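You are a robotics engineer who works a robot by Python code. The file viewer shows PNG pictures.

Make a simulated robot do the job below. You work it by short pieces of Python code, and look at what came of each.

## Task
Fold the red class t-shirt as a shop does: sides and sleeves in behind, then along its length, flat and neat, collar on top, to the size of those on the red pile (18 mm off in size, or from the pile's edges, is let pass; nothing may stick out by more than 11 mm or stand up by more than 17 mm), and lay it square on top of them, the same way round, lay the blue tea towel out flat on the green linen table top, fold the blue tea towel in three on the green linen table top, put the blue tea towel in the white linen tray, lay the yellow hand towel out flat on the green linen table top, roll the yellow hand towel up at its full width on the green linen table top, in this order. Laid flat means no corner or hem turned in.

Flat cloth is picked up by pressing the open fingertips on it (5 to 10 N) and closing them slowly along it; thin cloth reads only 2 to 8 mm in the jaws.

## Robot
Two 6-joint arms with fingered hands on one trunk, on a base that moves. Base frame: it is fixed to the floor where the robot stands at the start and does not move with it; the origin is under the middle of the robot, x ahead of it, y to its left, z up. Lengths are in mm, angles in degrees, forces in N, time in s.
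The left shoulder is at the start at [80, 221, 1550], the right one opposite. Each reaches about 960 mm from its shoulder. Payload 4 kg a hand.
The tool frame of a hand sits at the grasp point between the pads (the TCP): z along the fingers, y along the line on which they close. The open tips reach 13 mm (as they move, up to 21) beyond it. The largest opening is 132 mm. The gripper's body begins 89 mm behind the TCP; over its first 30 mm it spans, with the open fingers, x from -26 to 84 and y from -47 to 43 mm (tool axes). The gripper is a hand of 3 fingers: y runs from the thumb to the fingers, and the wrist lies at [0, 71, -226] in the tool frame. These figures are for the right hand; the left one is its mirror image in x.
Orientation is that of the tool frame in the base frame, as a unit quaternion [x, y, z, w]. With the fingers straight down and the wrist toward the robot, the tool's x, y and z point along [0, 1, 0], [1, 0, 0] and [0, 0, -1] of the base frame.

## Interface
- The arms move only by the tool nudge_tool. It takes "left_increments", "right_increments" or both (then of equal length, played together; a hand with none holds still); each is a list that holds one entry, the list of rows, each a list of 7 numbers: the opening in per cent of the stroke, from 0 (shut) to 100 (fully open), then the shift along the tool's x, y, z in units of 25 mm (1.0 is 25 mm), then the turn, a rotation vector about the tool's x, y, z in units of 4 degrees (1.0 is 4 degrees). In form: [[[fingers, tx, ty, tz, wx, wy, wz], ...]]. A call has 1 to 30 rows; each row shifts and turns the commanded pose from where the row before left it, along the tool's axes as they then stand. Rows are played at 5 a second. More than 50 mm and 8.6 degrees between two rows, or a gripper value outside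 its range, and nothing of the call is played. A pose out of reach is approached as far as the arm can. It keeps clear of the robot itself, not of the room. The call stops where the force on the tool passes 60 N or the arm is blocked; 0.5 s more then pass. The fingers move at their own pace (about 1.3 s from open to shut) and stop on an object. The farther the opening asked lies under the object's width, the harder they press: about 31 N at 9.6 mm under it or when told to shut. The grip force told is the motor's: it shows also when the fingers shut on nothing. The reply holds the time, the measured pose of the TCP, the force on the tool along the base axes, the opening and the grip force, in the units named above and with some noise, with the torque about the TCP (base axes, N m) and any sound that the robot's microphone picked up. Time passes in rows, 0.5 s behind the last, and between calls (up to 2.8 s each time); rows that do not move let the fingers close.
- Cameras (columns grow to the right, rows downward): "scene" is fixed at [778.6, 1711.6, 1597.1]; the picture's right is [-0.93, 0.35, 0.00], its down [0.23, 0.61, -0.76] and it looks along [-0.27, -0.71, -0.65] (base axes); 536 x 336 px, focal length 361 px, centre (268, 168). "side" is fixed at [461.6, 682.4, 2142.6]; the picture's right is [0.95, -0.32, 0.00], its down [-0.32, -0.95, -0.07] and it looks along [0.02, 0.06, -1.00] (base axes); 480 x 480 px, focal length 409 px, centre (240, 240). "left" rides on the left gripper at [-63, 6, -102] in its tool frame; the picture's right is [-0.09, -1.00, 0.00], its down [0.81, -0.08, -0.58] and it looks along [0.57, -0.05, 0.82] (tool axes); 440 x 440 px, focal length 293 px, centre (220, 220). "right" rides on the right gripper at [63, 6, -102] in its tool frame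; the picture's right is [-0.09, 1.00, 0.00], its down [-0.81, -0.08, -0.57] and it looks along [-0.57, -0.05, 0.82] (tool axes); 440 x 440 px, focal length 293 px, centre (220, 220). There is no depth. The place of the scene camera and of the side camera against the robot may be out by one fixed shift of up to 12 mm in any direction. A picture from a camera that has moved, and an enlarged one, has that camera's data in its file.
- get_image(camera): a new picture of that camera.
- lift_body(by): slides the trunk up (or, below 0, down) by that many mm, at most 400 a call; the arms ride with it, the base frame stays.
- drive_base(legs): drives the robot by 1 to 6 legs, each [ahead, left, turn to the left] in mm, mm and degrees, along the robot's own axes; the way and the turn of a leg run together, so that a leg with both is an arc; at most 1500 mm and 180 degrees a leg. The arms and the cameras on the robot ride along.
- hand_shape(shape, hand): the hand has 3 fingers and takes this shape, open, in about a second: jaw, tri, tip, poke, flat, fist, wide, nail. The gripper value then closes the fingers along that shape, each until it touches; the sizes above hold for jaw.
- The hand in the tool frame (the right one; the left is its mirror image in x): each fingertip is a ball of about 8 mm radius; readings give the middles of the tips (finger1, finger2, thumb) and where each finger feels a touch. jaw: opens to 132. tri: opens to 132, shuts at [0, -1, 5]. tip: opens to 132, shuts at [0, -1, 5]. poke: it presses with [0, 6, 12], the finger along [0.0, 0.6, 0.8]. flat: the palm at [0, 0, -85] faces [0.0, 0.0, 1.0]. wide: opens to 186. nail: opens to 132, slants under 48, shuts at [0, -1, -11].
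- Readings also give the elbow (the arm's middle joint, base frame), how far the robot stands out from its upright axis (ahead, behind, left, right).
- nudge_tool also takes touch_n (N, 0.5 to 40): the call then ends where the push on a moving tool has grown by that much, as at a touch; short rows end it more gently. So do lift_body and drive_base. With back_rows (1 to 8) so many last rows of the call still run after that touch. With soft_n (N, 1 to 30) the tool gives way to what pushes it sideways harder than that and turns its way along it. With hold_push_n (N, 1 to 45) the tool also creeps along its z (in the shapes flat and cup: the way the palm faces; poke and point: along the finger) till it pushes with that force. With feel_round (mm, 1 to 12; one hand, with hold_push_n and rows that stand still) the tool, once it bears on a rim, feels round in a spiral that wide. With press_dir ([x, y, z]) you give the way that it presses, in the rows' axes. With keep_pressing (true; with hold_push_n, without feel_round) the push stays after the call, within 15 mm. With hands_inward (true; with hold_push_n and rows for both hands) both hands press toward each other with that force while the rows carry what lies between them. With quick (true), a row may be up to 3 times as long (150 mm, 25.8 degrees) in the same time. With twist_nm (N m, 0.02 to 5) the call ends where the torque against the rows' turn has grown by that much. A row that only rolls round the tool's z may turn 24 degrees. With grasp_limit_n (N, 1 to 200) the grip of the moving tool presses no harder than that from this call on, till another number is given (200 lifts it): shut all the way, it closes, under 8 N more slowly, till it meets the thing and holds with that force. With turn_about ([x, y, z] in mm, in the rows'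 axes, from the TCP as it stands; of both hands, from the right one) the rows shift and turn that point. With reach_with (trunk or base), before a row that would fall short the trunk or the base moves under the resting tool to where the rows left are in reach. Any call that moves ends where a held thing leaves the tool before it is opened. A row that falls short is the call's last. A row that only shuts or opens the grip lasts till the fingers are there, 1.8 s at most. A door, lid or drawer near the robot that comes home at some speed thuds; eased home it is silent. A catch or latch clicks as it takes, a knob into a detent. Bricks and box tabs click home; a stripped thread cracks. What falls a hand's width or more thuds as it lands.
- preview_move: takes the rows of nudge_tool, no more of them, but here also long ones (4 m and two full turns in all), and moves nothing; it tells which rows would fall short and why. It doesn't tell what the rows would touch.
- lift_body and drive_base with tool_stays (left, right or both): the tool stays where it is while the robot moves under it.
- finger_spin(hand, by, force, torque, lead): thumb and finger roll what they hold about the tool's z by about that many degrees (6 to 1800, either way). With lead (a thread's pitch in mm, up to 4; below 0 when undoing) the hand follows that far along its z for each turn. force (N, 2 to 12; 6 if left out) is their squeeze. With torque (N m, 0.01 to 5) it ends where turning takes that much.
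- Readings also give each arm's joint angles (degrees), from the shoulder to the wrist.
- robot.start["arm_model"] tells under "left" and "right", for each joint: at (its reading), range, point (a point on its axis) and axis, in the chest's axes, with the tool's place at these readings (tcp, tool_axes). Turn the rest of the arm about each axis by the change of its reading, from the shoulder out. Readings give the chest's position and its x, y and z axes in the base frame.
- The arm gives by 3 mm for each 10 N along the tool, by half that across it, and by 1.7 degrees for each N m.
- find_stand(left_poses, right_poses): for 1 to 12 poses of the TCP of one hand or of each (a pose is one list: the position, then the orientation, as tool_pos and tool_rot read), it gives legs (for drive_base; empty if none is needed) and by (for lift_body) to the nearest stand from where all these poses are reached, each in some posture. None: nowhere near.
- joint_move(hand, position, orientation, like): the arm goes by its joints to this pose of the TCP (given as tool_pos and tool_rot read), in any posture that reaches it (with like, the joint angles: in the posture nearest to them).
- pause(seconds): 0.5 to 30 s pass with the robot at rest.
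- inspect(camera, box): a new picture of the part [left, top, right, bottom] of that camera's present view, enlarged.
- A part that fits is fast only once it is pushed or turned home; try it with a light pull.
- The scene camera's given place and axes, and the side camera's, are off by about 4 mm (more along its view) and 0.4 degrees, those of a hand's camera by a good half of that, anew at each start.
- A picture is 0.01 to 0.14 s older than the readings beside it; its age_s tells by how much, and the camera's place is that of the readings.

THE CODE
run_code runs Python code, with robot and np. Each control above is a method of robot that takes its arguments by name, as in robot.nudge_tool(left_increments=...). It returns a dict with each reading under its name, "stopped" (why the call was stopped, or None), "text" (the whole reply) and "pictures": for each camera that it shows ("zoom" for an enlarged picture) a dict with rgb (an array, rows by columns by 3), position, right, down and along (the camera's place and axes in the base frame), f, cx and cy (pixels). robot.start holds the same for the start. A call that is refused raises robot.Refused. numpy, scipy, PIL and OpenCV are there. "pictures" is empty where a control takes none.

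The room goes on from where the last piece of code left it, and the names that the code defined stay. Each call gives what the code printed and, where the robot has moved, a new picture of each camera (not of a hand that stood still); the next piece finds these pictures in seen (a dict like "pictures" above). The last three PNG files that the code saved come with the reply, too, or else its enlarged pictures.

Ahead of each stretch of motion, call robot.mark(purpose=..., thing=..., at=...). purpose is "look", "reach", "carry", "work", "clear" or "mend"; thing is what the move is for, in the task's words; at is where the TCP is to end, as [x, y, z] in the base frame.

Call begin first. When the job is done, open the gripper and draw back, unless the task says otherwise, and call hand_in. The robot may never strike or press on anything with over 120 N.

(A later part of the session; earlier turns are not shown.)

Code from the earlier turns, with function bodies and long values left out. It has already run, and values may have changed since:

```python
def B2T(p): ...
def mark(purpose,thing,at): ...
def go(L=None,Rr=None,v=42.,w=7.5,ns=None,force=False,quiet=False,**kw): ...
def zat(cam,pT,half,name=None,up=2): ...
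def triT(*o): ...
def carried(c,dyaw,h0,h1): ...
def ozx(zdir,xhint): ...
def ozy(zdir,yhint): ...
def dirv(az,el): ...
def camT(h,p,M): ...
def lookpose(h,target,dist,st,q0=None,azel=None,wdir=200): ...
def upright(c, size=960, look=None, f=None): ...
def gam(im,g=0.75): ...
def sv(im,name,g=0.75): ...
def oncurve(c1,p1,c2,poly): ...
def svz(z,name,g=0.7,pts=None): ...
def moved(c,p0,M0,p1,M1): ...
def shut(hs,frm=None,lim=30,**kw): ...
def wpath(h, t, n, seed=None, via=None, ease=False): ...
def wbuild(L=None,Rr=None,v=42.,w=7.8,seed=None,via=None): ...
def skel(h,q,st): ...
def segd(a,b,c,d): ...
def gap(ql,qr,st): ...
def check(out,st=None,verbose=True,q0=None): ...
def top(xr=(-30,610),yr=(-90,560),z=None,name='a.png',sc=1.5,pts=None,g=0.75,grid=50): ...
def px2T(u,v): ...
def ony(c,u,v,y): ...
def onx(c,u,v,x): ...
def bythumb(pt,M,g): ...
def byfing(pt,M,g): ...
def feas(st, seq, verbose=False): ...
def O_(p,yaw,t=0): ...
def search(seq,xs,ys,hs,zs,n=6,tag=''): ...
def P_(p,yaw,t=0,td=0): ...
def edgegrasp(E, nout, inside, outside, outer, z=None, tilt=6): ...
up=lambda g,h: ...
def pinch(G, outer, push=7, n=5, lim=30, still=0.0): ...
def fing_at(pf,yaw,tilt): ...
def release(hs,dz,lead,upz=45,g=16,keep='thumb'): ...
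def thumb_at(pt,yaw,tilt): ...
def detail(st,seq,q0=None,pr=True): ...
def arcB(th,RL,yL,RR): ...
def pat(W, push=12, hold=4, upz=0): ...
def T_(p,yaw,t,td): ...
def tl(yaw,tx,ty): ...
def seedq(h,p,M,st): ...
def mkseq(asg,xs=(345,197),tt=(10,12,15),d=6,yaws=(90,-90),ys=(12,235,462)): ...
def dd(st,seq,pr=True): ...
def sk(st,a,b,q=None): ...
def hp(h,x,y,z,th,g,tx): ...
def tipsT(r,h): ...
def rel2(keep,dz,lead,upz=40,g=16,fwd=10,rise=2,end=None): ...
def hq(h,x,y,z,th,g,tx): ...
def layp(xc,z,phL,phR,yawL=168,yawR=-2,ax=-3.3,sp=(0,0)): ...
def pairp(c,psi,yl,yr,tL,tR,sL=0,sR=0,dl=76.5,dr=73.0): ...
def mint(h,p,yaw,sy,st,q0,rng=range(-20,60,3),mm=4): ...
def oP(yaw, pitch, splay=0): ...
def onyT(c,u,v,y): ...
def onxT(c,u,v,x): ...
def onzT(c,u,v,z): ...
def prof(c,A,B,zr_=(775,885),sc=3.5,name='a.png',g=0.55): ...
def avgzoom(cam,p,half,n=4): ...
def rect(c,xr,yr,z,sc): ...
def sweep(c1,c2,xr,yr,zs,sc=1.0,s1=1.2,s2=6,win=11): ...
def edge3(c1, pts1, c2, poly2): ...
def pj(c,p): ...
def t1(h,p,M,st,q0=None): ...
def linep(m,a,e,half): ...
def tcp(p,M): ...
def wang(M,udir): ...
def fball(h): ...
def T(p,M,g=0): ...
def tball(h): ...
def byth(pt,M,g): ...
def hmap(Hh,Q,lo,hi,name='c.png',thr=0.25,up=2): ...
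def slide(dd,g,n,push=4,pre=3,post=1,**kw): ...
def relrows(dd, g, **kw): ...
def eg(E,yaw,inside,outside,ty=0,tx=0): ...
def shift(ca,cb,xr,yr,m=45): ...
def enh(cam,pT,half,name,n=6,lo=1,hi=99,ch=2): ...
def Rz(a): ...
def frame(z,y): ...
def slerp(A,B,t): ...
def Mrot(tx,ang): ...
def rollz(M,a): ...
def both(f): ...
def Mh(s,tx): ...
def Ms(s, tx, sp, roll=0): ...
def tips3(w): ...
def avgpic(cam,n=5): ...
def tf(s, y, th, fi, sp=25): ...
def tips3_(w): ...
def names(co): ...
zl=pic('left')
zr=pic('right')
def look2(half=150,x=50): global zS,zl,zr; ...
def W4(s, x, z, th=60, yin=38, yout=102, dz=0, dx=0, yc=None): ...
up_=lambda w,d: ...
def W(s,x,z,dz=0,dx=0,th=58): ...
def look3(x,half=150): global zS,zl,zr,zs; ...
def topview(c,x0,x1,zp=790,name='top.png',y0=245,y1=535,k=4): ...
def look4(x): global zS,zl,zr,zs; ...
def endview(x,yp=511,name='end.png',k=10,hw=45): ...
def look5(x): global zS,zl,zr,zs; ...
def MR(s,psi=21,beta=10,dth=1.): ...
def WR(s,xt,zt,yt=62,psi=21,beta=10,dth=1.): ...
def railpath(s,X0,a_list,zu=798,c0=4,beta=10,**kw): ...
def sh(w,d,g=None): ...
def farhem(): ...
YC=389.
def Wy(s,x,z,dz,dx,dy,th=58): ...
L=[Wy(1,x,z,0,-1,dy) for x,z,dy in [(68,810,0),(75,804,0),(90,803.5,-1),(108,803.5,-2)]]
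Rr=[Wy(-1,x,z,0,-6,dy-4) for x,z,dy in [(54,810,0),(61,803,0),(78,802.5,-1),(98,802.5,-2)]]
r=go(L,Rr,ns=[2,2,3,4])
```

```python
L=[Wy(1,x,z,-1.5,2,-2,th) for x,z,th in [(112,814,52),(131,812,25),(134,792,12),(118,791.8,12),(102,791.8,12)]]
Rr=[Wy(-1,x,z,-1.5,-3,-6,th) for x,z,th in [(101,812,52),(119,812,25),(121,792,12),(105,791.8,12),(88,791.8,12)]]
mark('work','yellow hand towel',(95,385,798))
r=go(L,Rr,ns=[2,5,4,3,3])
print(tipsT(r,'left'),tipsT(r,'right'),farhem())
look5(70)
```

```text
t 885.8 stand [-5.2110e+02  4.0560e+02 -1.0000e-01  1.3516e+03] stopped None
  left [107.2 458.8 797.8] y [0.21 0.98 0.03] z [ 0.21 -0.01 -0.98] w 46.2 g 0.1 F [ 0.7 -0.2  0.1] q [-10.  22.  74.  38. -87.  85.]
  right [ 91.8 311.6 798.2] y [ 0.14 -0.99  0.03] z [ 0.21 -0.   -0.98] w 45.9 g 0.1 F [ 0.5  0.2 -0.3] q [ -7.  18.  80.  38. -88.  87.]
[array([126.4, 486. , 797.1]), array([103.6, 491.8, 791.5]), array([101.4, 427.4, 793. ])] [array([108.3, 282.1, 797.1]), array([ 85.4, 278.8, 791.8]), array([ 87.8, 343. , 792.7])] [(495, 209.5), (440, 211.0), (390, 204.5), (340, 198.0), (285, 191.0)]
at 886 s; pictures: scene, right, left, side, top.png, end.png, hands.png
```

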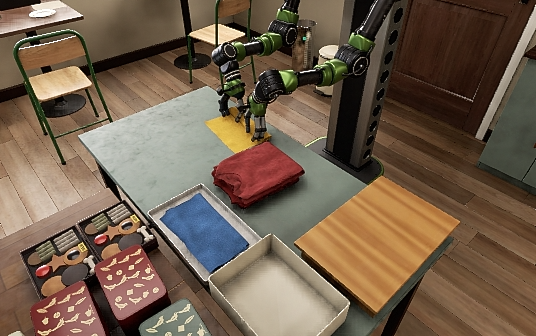

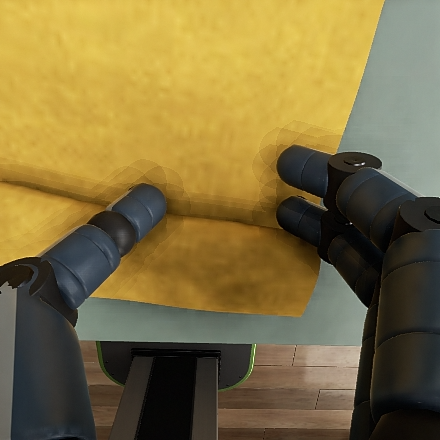

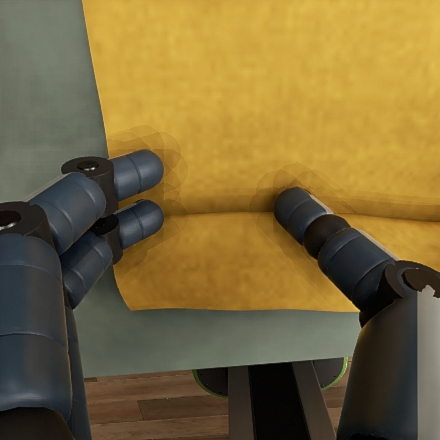

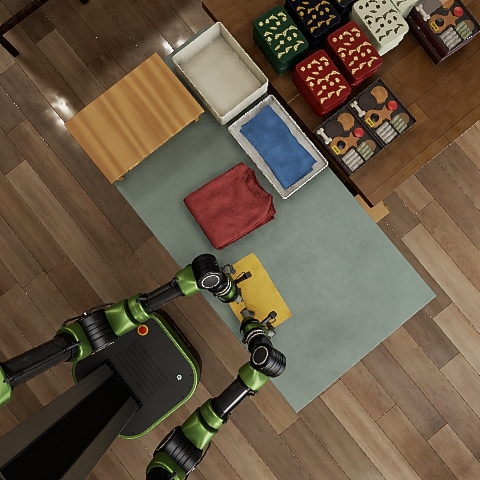

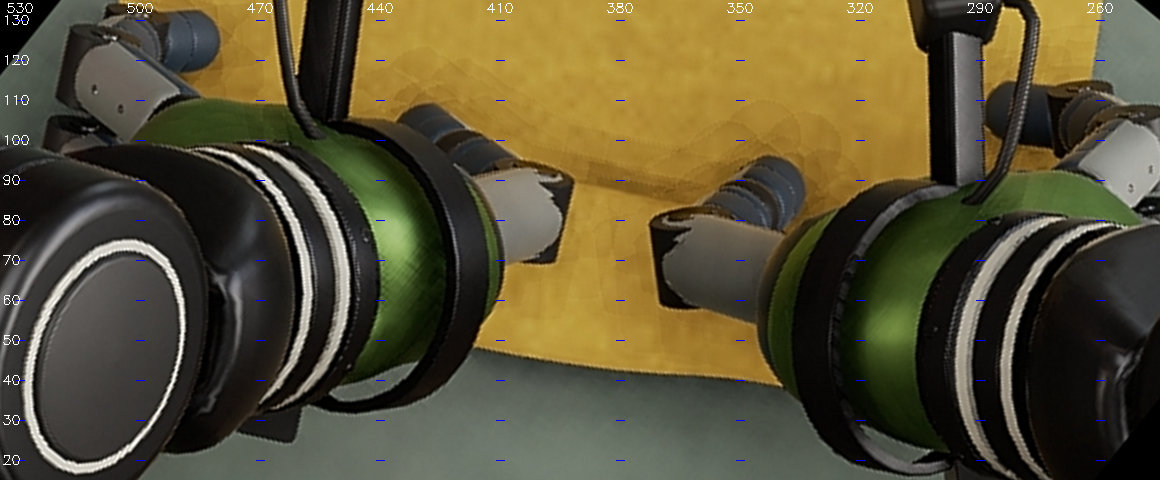

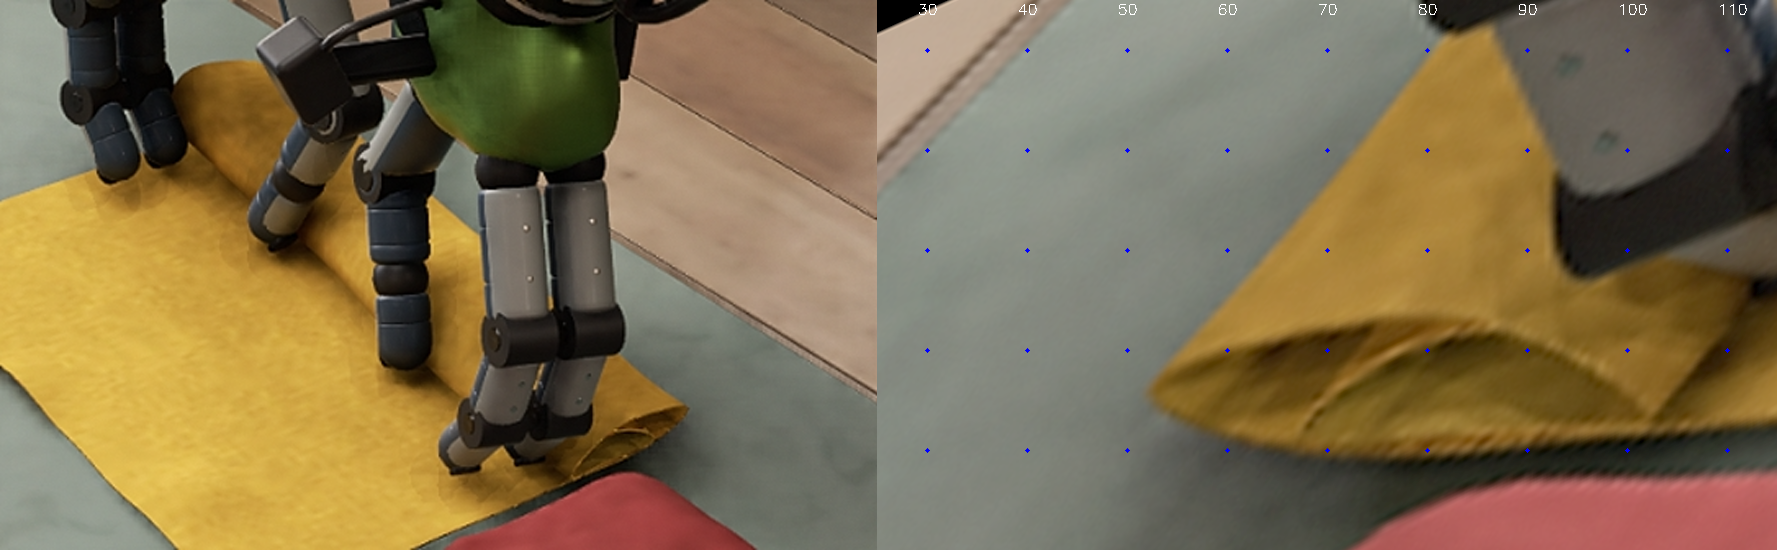

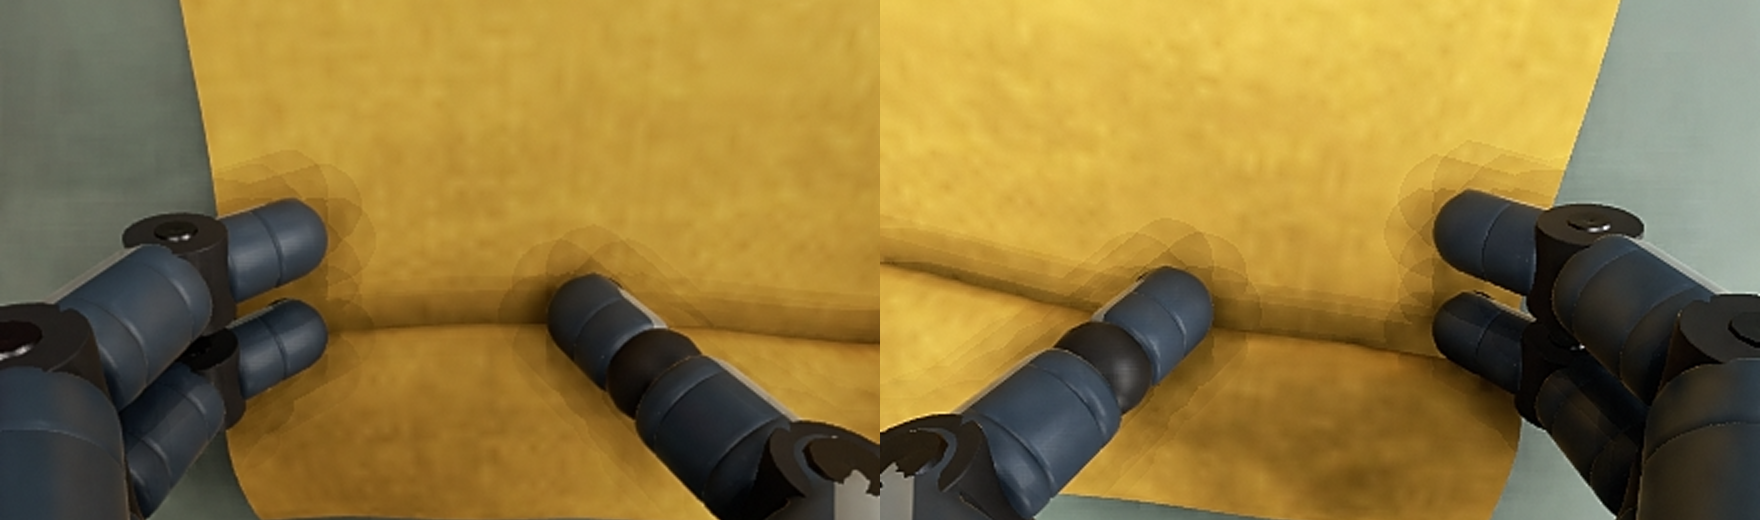

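```python
L=[Wy(1,x,z,-1.5,dx,dy,12) for x,z,dx,dy in [(97,790.6,2,-2),(66,790.6,1,-1)]]
Rr=[Wy(-1,x,z,-1.5,dx,dy,12) for x,z,dx,dy in [(84,790.6,-3,-6),(60,790.6,-2,-4)]]
mark('work','yellow hand towel',(63,386,797))
r=go(L,Rr,ns=[2,6])
print(tipsT(r,'left'),tipsT(r,'right'),farhem())
look5(40)
```

```text
t 888.1 stand [-5.2110e+02  4.0560e+02 -1.0000e-01  1.3509e+03] stopped None
  left [ 72.3 459.5 796.7] y [0.2  0.98 0.03] z [ 0.21 -0.01 -0.98] w 45.6 g 0.1 F [2.1 0.1 5.8] q [-11.  17.  83.  38. -88.  88.]
  right [ 64.4 313.4 795.8] y [ 0.15 -0.99  0.03] z [ 0.22 -0.   -0.98] w 46.7 g 0.1 F [ 0.8 -0.1  4.7] q [ -8.  14.  86.  38. -89.  87.]
[array([ 91., 487., 796.]), array([ 68.1, 492.4, 790.4]), array([ 67. , 428. , 791.8])] [array([ 81.2, 284.1, 794.8]), array([ 58.4, 280.6, 789.3]), array([ 60.1, 344.9, 790.3])] [(495, 179.5), (440, 178.0), (390, 173.5), (340, 169.0), (285, 164.0)]
at 888 s; pictures: scene, right, left, side, top.png, end.png, hands.png
```

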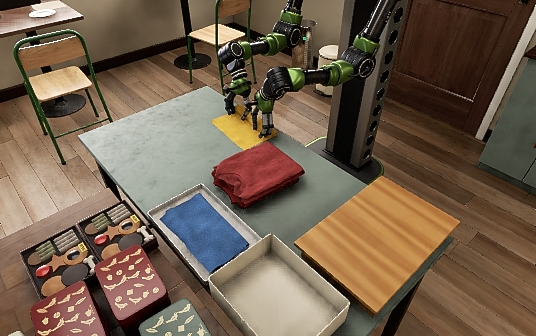

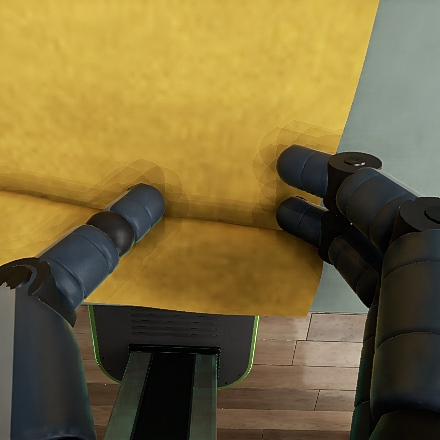

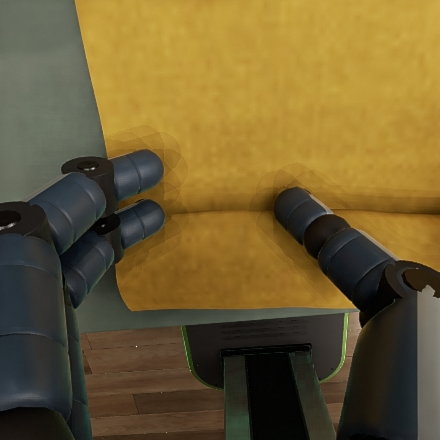

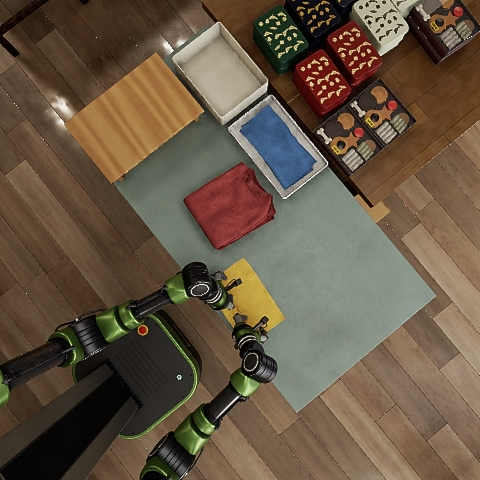

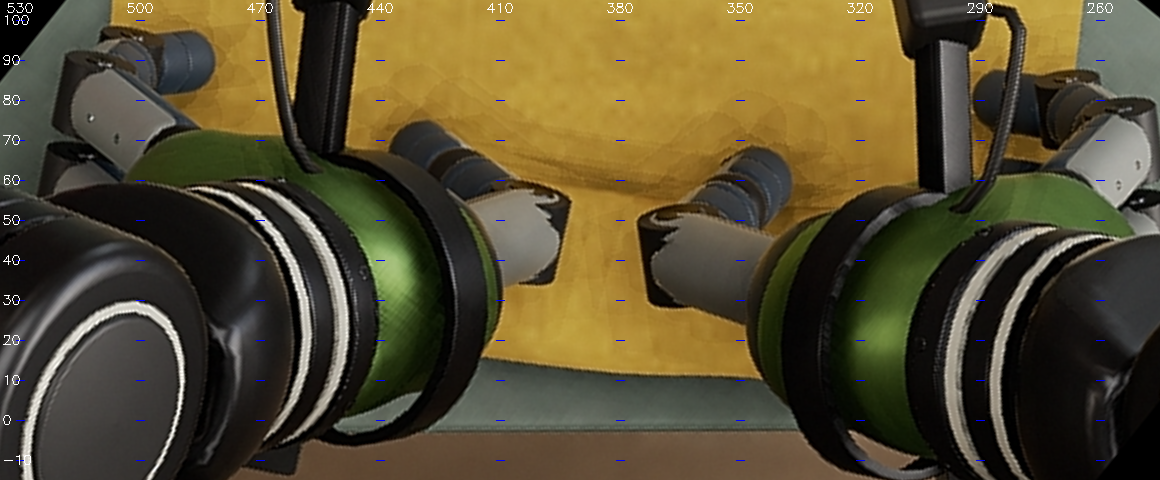

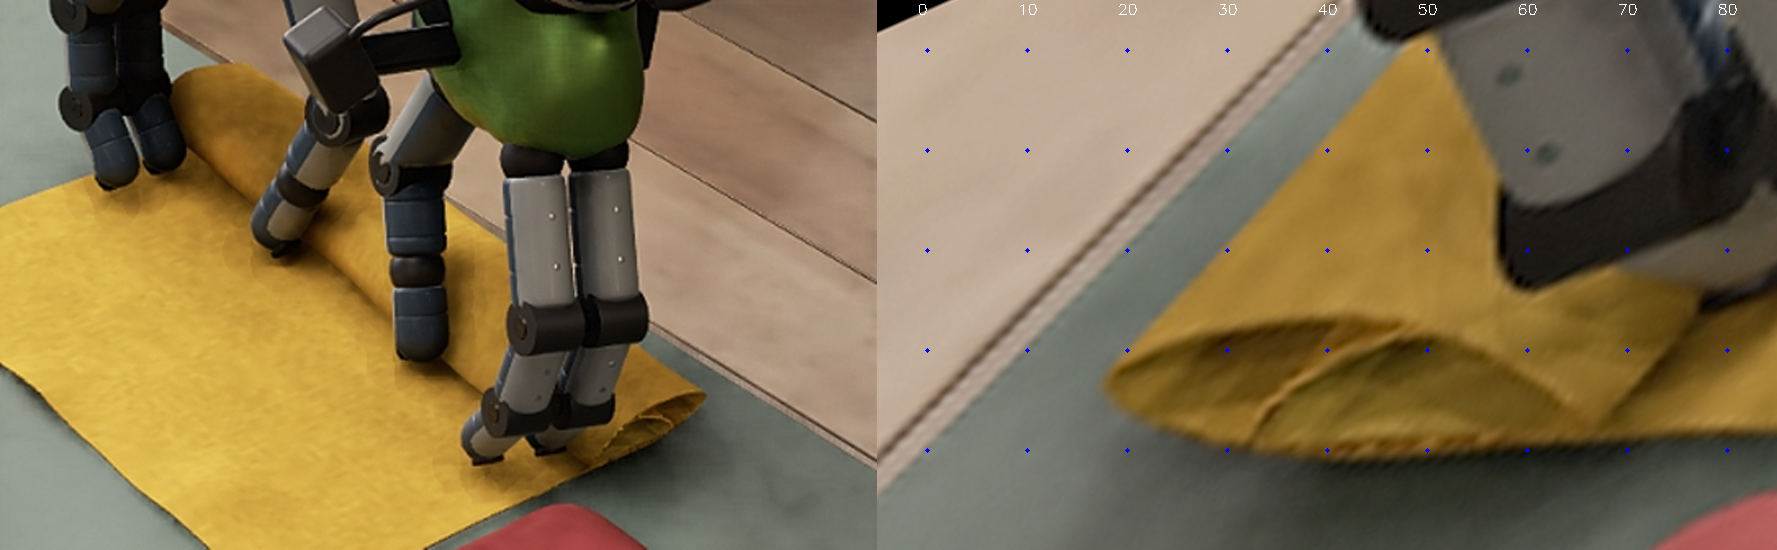

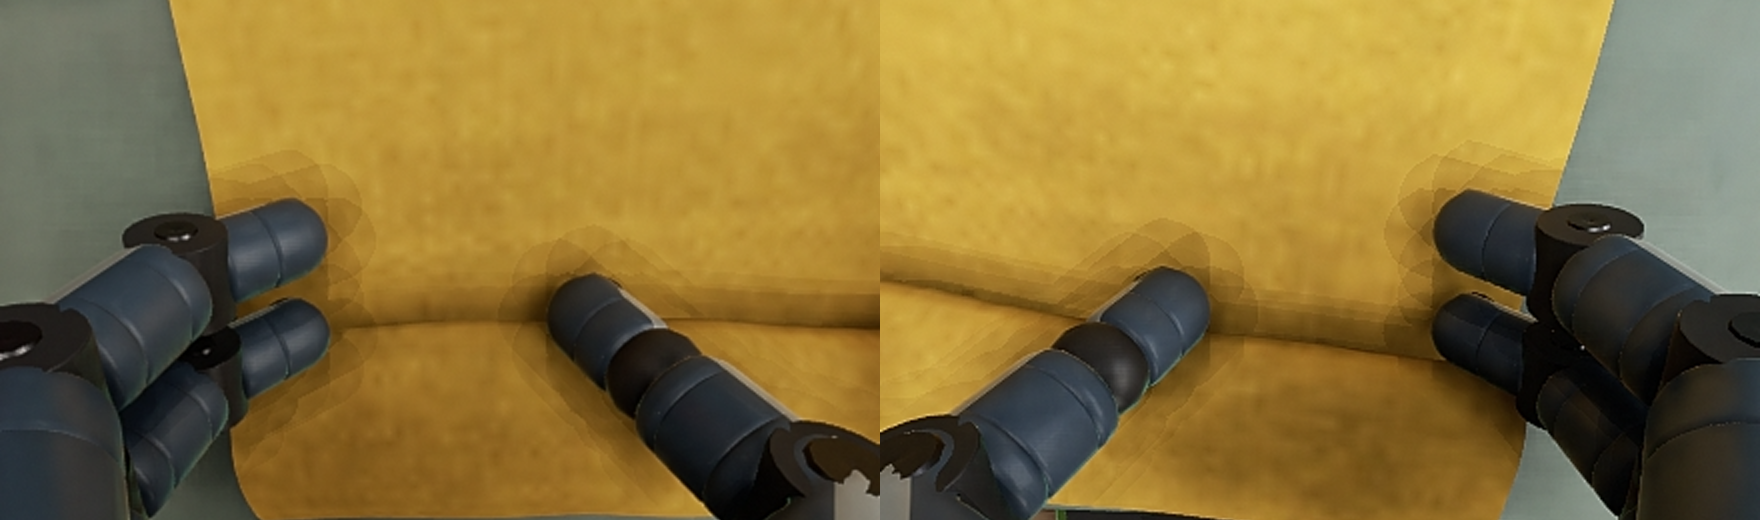

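```python
L=[Wy(1,27,791,-1.5,-3,0,12)]; Rr=[Wy(-1,26,790.8,-1.5,3,-1,12)]
mark('work','yellow hand towel',(27,388,797))
r=go(L,Rr,ns=[8])
print(tipsT(r,'left'),tipsT(r,'right'),farhem())
L=[Wy(1,x,z,0,0,0,th) for x,z,th in [(32,800,14),(26,818,25),(-28,816,50),(-44,790,66)]]
Rr=[Wy(-1,x,z,0,0,-1,th) for x,z,th in [(31,800,14),(25,818,25),(-28,816,50),(-44,790,66)]]
mark('reach','yellow hand towel',(-44,388,797))
r=go(L,Rr,ns=[2,2,5,4])
print(tipsT(r,'left'),tipsT(r,'right'),farhem())
look5(10)
```

```text
t 890.3 stand [-5.2110e+02  4.0560e+02 -1.0000e-01  1.3509e+03] stopped None
  left [ 30.2 459.9 795.6] y [0.14 0.99 0.03] z [ 0.21  0.   -0.98] w 45.2 g 0.1 F [2.4 0.3 5.8] q [-12.  10.  92.  37. -87.  93.]
  right [ 32.3 316.  796.8] y [ 0.24 -0.97  0.03] z [ 0.2   0.02 -0.98] w 46.3 g 0.1 F [0.8 0.4 3.9] q [ -8.  10.  91.  39. -94.  85.]
[array([ 47.2, 488.5, 794.8]), array([ 24. , 492.5, 789.3]), array([ 26.7, 429.4, 790.6])] [array([ 51.6, 288.3, 795.5]), array([ 29.2, 282.8, 790.3]), array([ 25.1, 346.9, 791.5])] [(495, 136.0), (440, 138.0), (390, 137.0), (340, 135.5), (285, 134.0)]
t 893.6 stand [-5.2110e+02  4.0560e+02 -1.0000e-01  1.3519e+03] stopped None
  left [-45.1 460.6 796.3] y [0.06 0.98 0.17] z [ 0.91  0.02 -0.41] w 45.3 g 0.0 F [-0.6 -0.1 -0.3] q [-27. -24. 104.  41. -22.  53.]
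  right [-46.  316.9 795.6] y [ 0.06 -0.98  0.18] z [ 0.91 -0.02 -0.41] w 46.4 g 0.4 F [ 0.3 -0.  -0.5] q [-20. -25. 106.  52. -27.  39.]
[array([-34.3, 488.5, 810.7]), array([-42.8, 492.9, 788.9]), array([-43.5, 429.2, 788.8])] [array([-35.2, 288.2, 809.7]), array([-44.4, 283.8, 788.3]), array([-44.2, 348.1, 787.6])] [(495, 136.0), (440, 137.5), (390, 136.5), (340, 135.5), (285, 134.0)]
at 894 s; pictures: scene, right, left, side, top.png, end.png, hands.png
```

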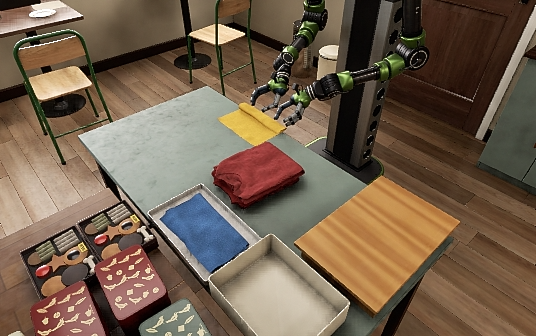

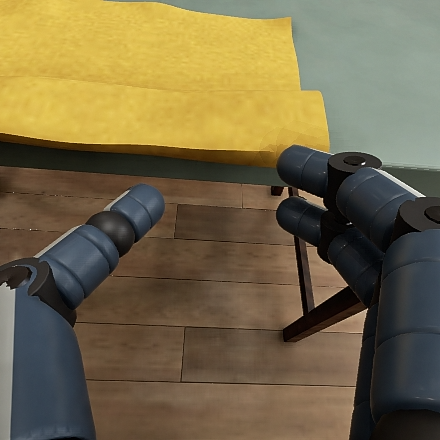

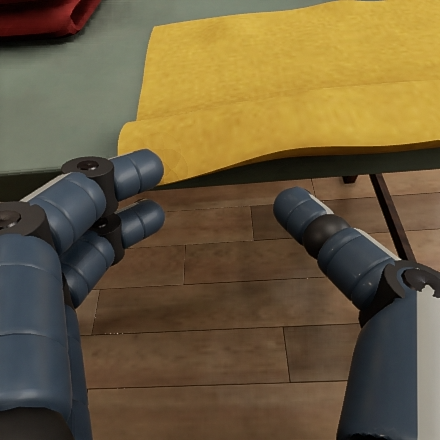

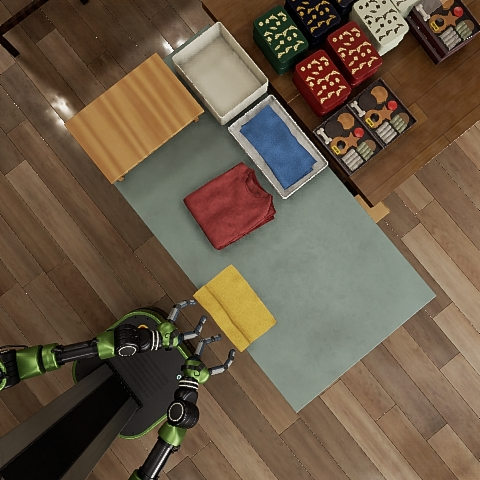

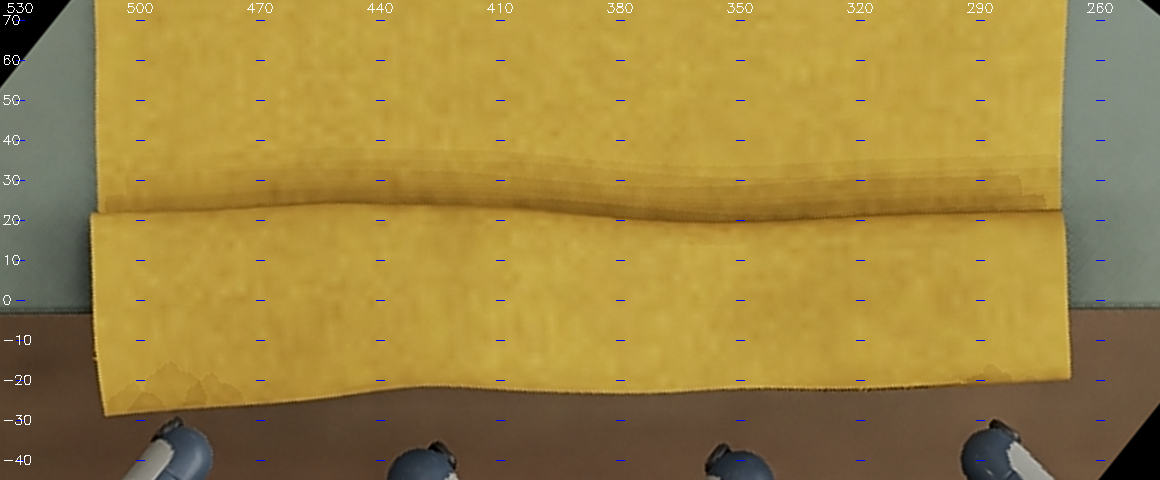

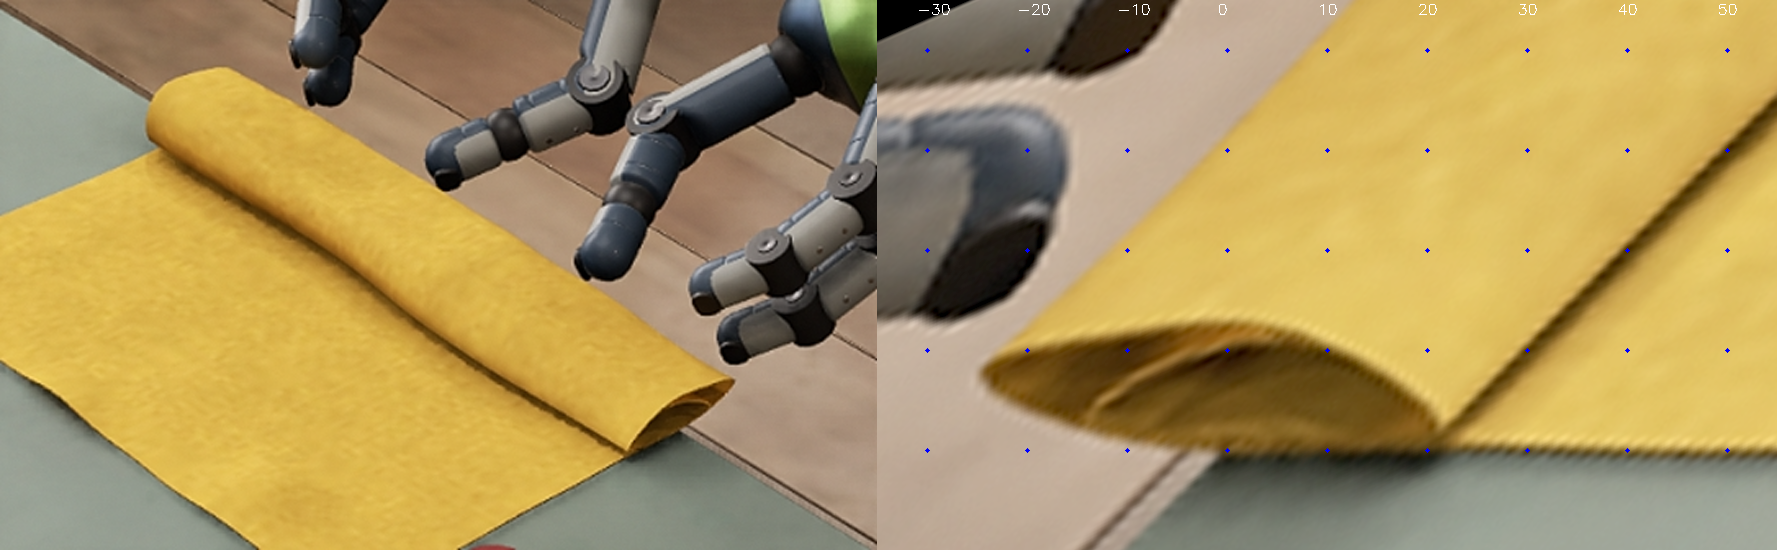

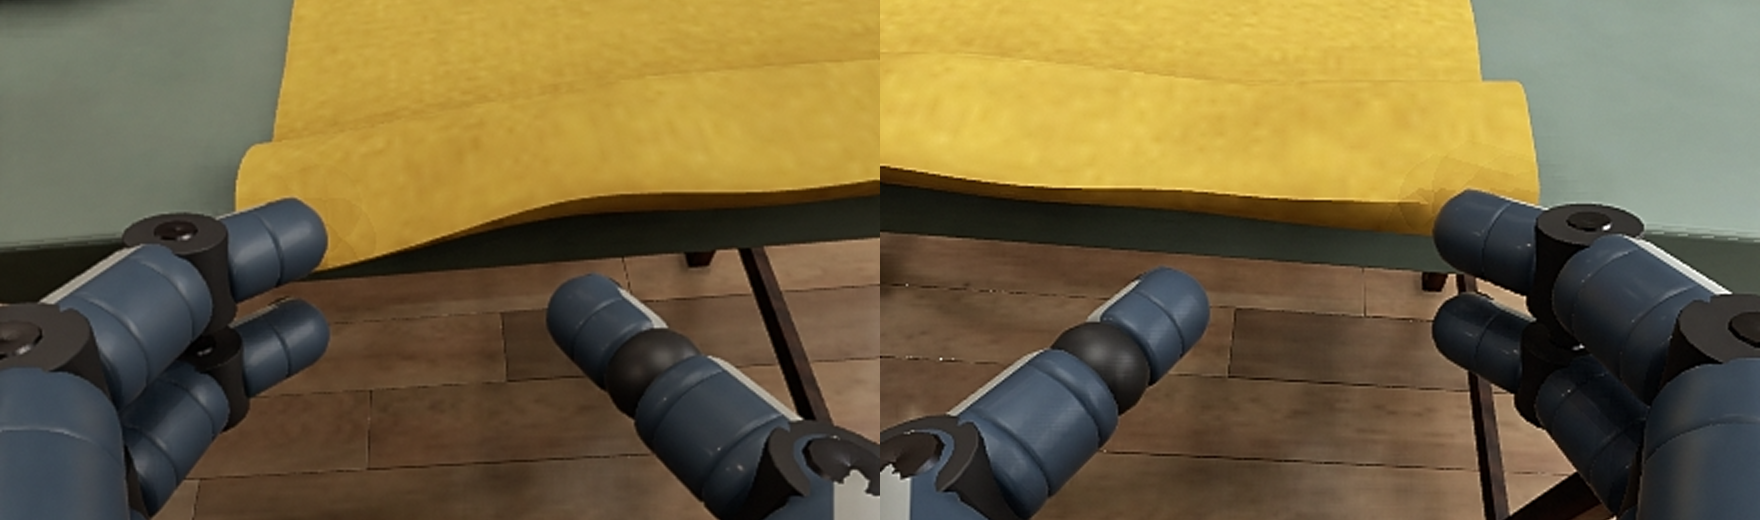

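```python
def onxT_(c,u,v,x):
    o=B2T(c['position']);d=B2T(c['position']+(c['along']+c['right']*(u/2-c['cx'])/c['f']+c['down']*(v/2-c['cy'])/c['f']))-o
    return (o+d*(x-o[0])/d[0]).round(1)
print([onxT_(zl,330,370,-26.5),onxT_(zl,560,300,-21.5),onxT_(zl,760,290,-23)],[onxT_(zr,300,291,-22),onxT_(zr,530,303,-21)])
SL=[(-36,775,78),(-13.5,774.5,79),(-11.8,783,79),(-9.5,792,78),(-4,800,75),(4,806,72)]
SR=[(-34,780,78),(-14,777.5,79),(-11.8,784,79),(-9.5,792.5,78),(-4,800.5,75),(4,806.5,72)]
L=[Wy(1,x,z,0,0,0,th) for x,z,th in SL]; Rr=[Wy(-1,x,z,0,0,-1,th) for x,z,th in SR]
mark('work','yellow hand towel',(4,388,813))
r=go(L,Rr,ns=[5,4,2,3,3,3])
print(tipsT(r,'left'),tipsT(r,'right'),farhem())
look5(20)
```

```text
[array([-26.5, 485.5, 788.5]), array([-21.5, 431.7, 800.8]), array([-23. , 389.8, 800.7])] [array([-22. , 349.5, 801.2]), array([-21. , 299.8, 802.5])]
t 898.1 stand [-5.2110e+02  4.0560e+02 -1.0000e-01  1.3519e+03] stopped None
  left [8.000e-01 4.615e+02 8.127e+02] y [0.05 0.98 0.19] z [ 0.95  0.02 -0.31] w 45.3 g 0.1 F [ 0.2 -0.2  0.1] q [-23. -19. 100.  52. -21.  37.]
  right [  1.6 316.5 811.1] y [ 0.04 -0.98  0.19] z [ 0.95 -0.02 -0.3 ] w 45.5 g 0.1 F [-0.9 -0.1  0.2] q [-16. -20. 101.  61. -27.  25.]
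[array([ 10.1, 489.1, 828.6]), array([  4.1, 493.8, 806. ]), array([  3. , 430.1, 805.1])] [array([ 10.9, 287.9, 826.5]), array([  4.2, 283.4, 804.2]), array([  4.3, 347.6, 803.3])] [(495, 138.0), (440, 139.0), (390, 138.0), (340, 137.5), (285, 137.5)]
at 898 s; pictures: scene, right, left, side, top.png, end.png, hands.png
```

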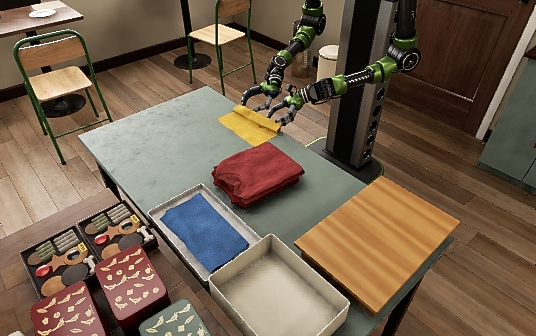

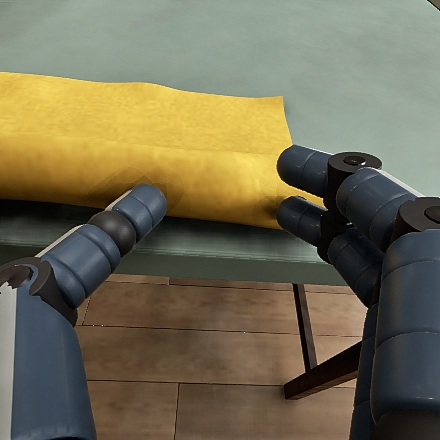

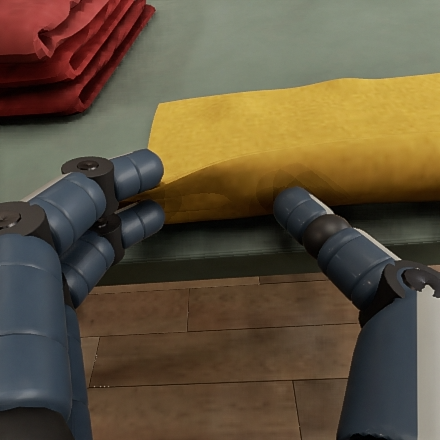

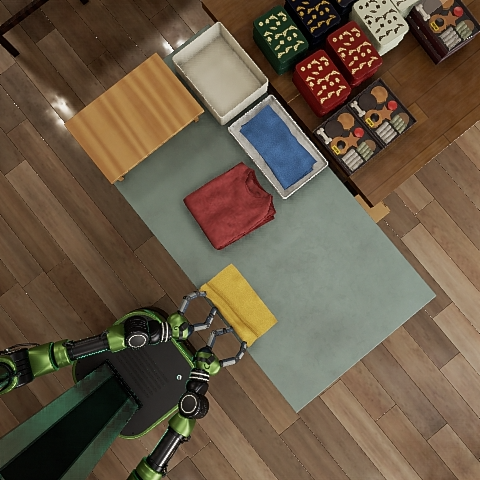

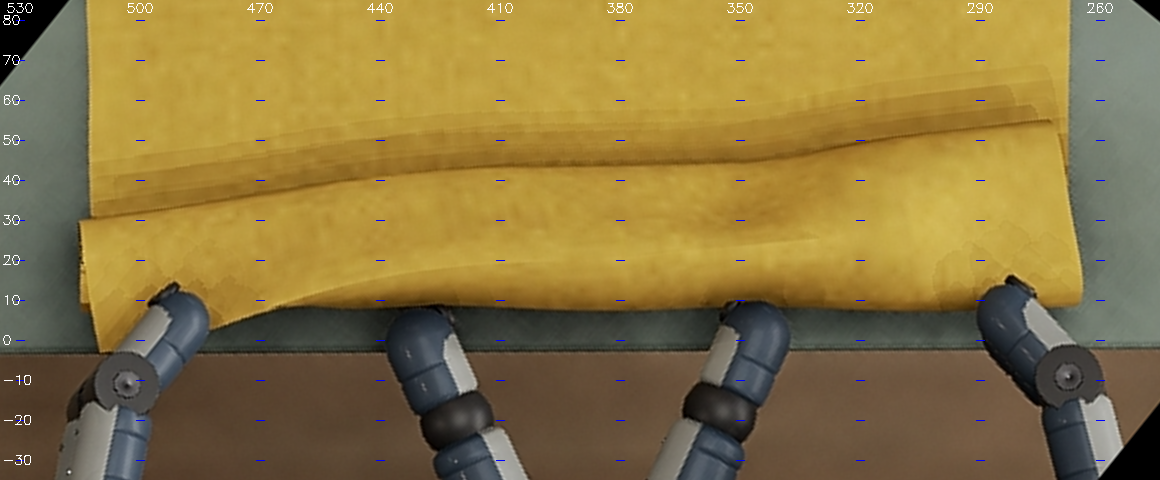

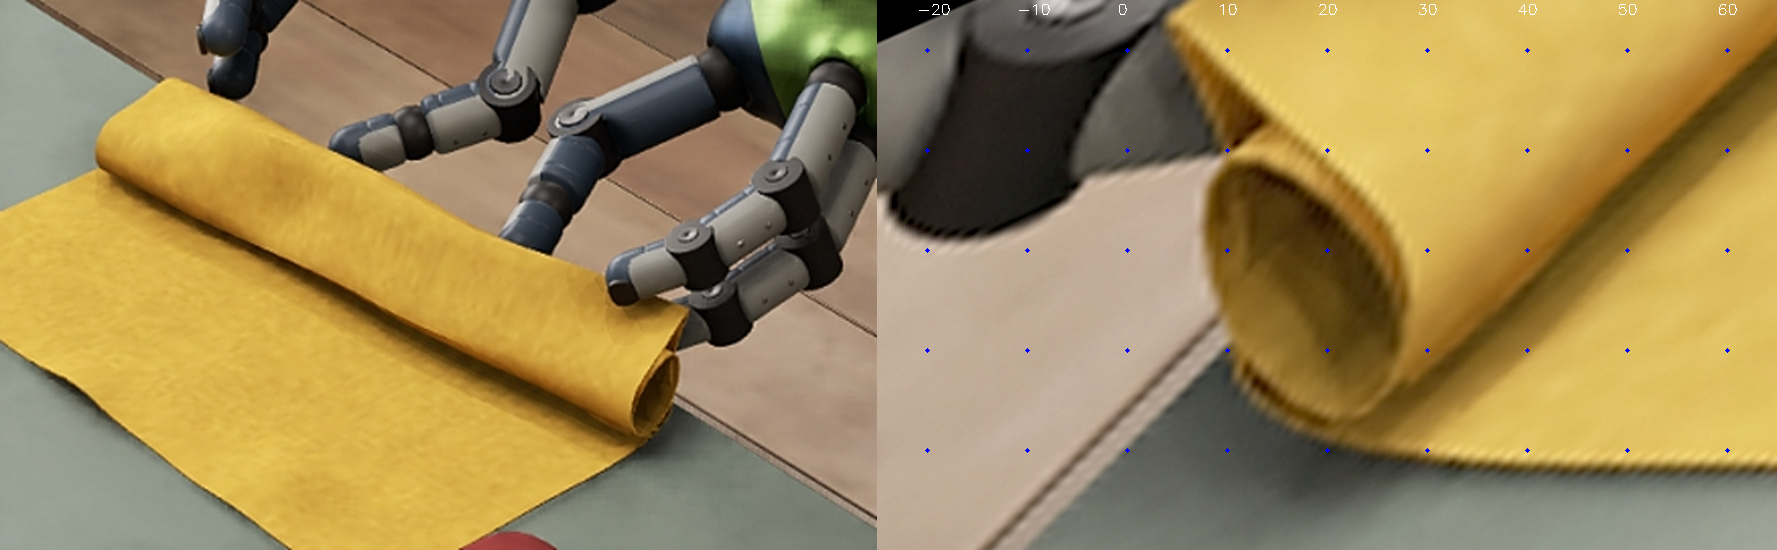

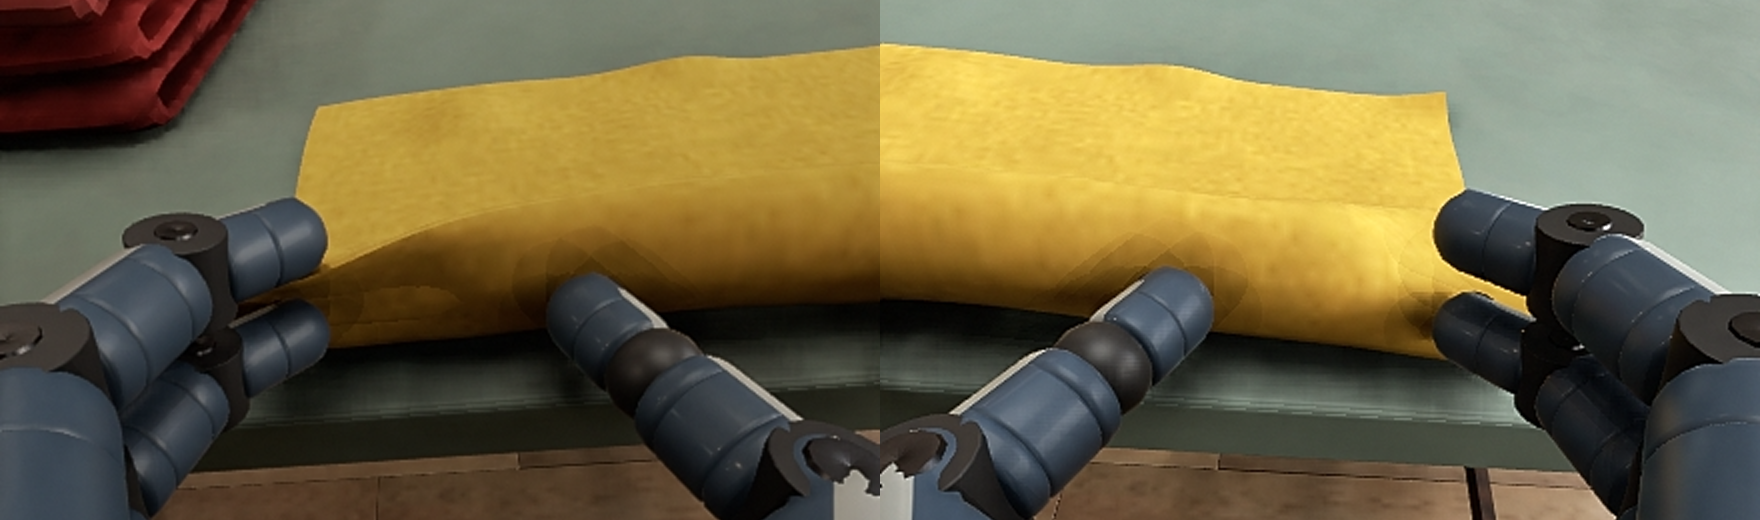

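```python
SL=[(13,811,68,1),(26,812,63,1),(42,808,58,0)]
SR=[(13,809,68,-2),(26,809,63,-3),(42,805.5,58,-2)]
L=[Wy(1,x,z,dz,2,0,th) for x,z,th,dz in SL]; Rr=[Wy(-1,x,z,dz,0,-2,th) for x,z,th,dz in SR]
mark('work','yellow hand towel',(42,388,814))
r=go(L,Rr,ns=[3,3,4])
print(tipsT(r,'left'),tipsT(r,'right'),farhem())
look5(45)
```

```text
t 900.6 stand [-5.2110e+02  4.0560e+02 -1.0000e-01  1.3517e+03] stopped None
  left [ 40.  458.7 815.6] y [0.12 0.98 0.17] z [ 0.85 -0.02 -0.53] w 45.3 g 0.0 F [-0.5 -0.6 -1. ] q [-17. -10. 102.  40. -44.  56.]
  right [ 41.6 316.  813.8] y [ 0.08 -0.99  0.14] z [ 0.85 -0.   -0.53] w 45.5 g 0.0 F [ 0.3 -1.   0.5] q [-12. -12. 103.  44. -45.  52.]
[array([ 53.8, 486. , 828.5]), array([ 42.7, 491. , 808. ]), array([ 39.2, 427.3, 807.9])] [array([ 54.1, 286.9, 825.4]), array([ 42.1, 283.2, 805.3]), array([ 42.4, 347.4, 806.7])] [(495, 138.0), (440, 139.0), (390, 138.5), (340, 137.5), (285, 137.5)]
at 901 s; pictures: scene, right, left, side, top.png, end.png, hands.png
```

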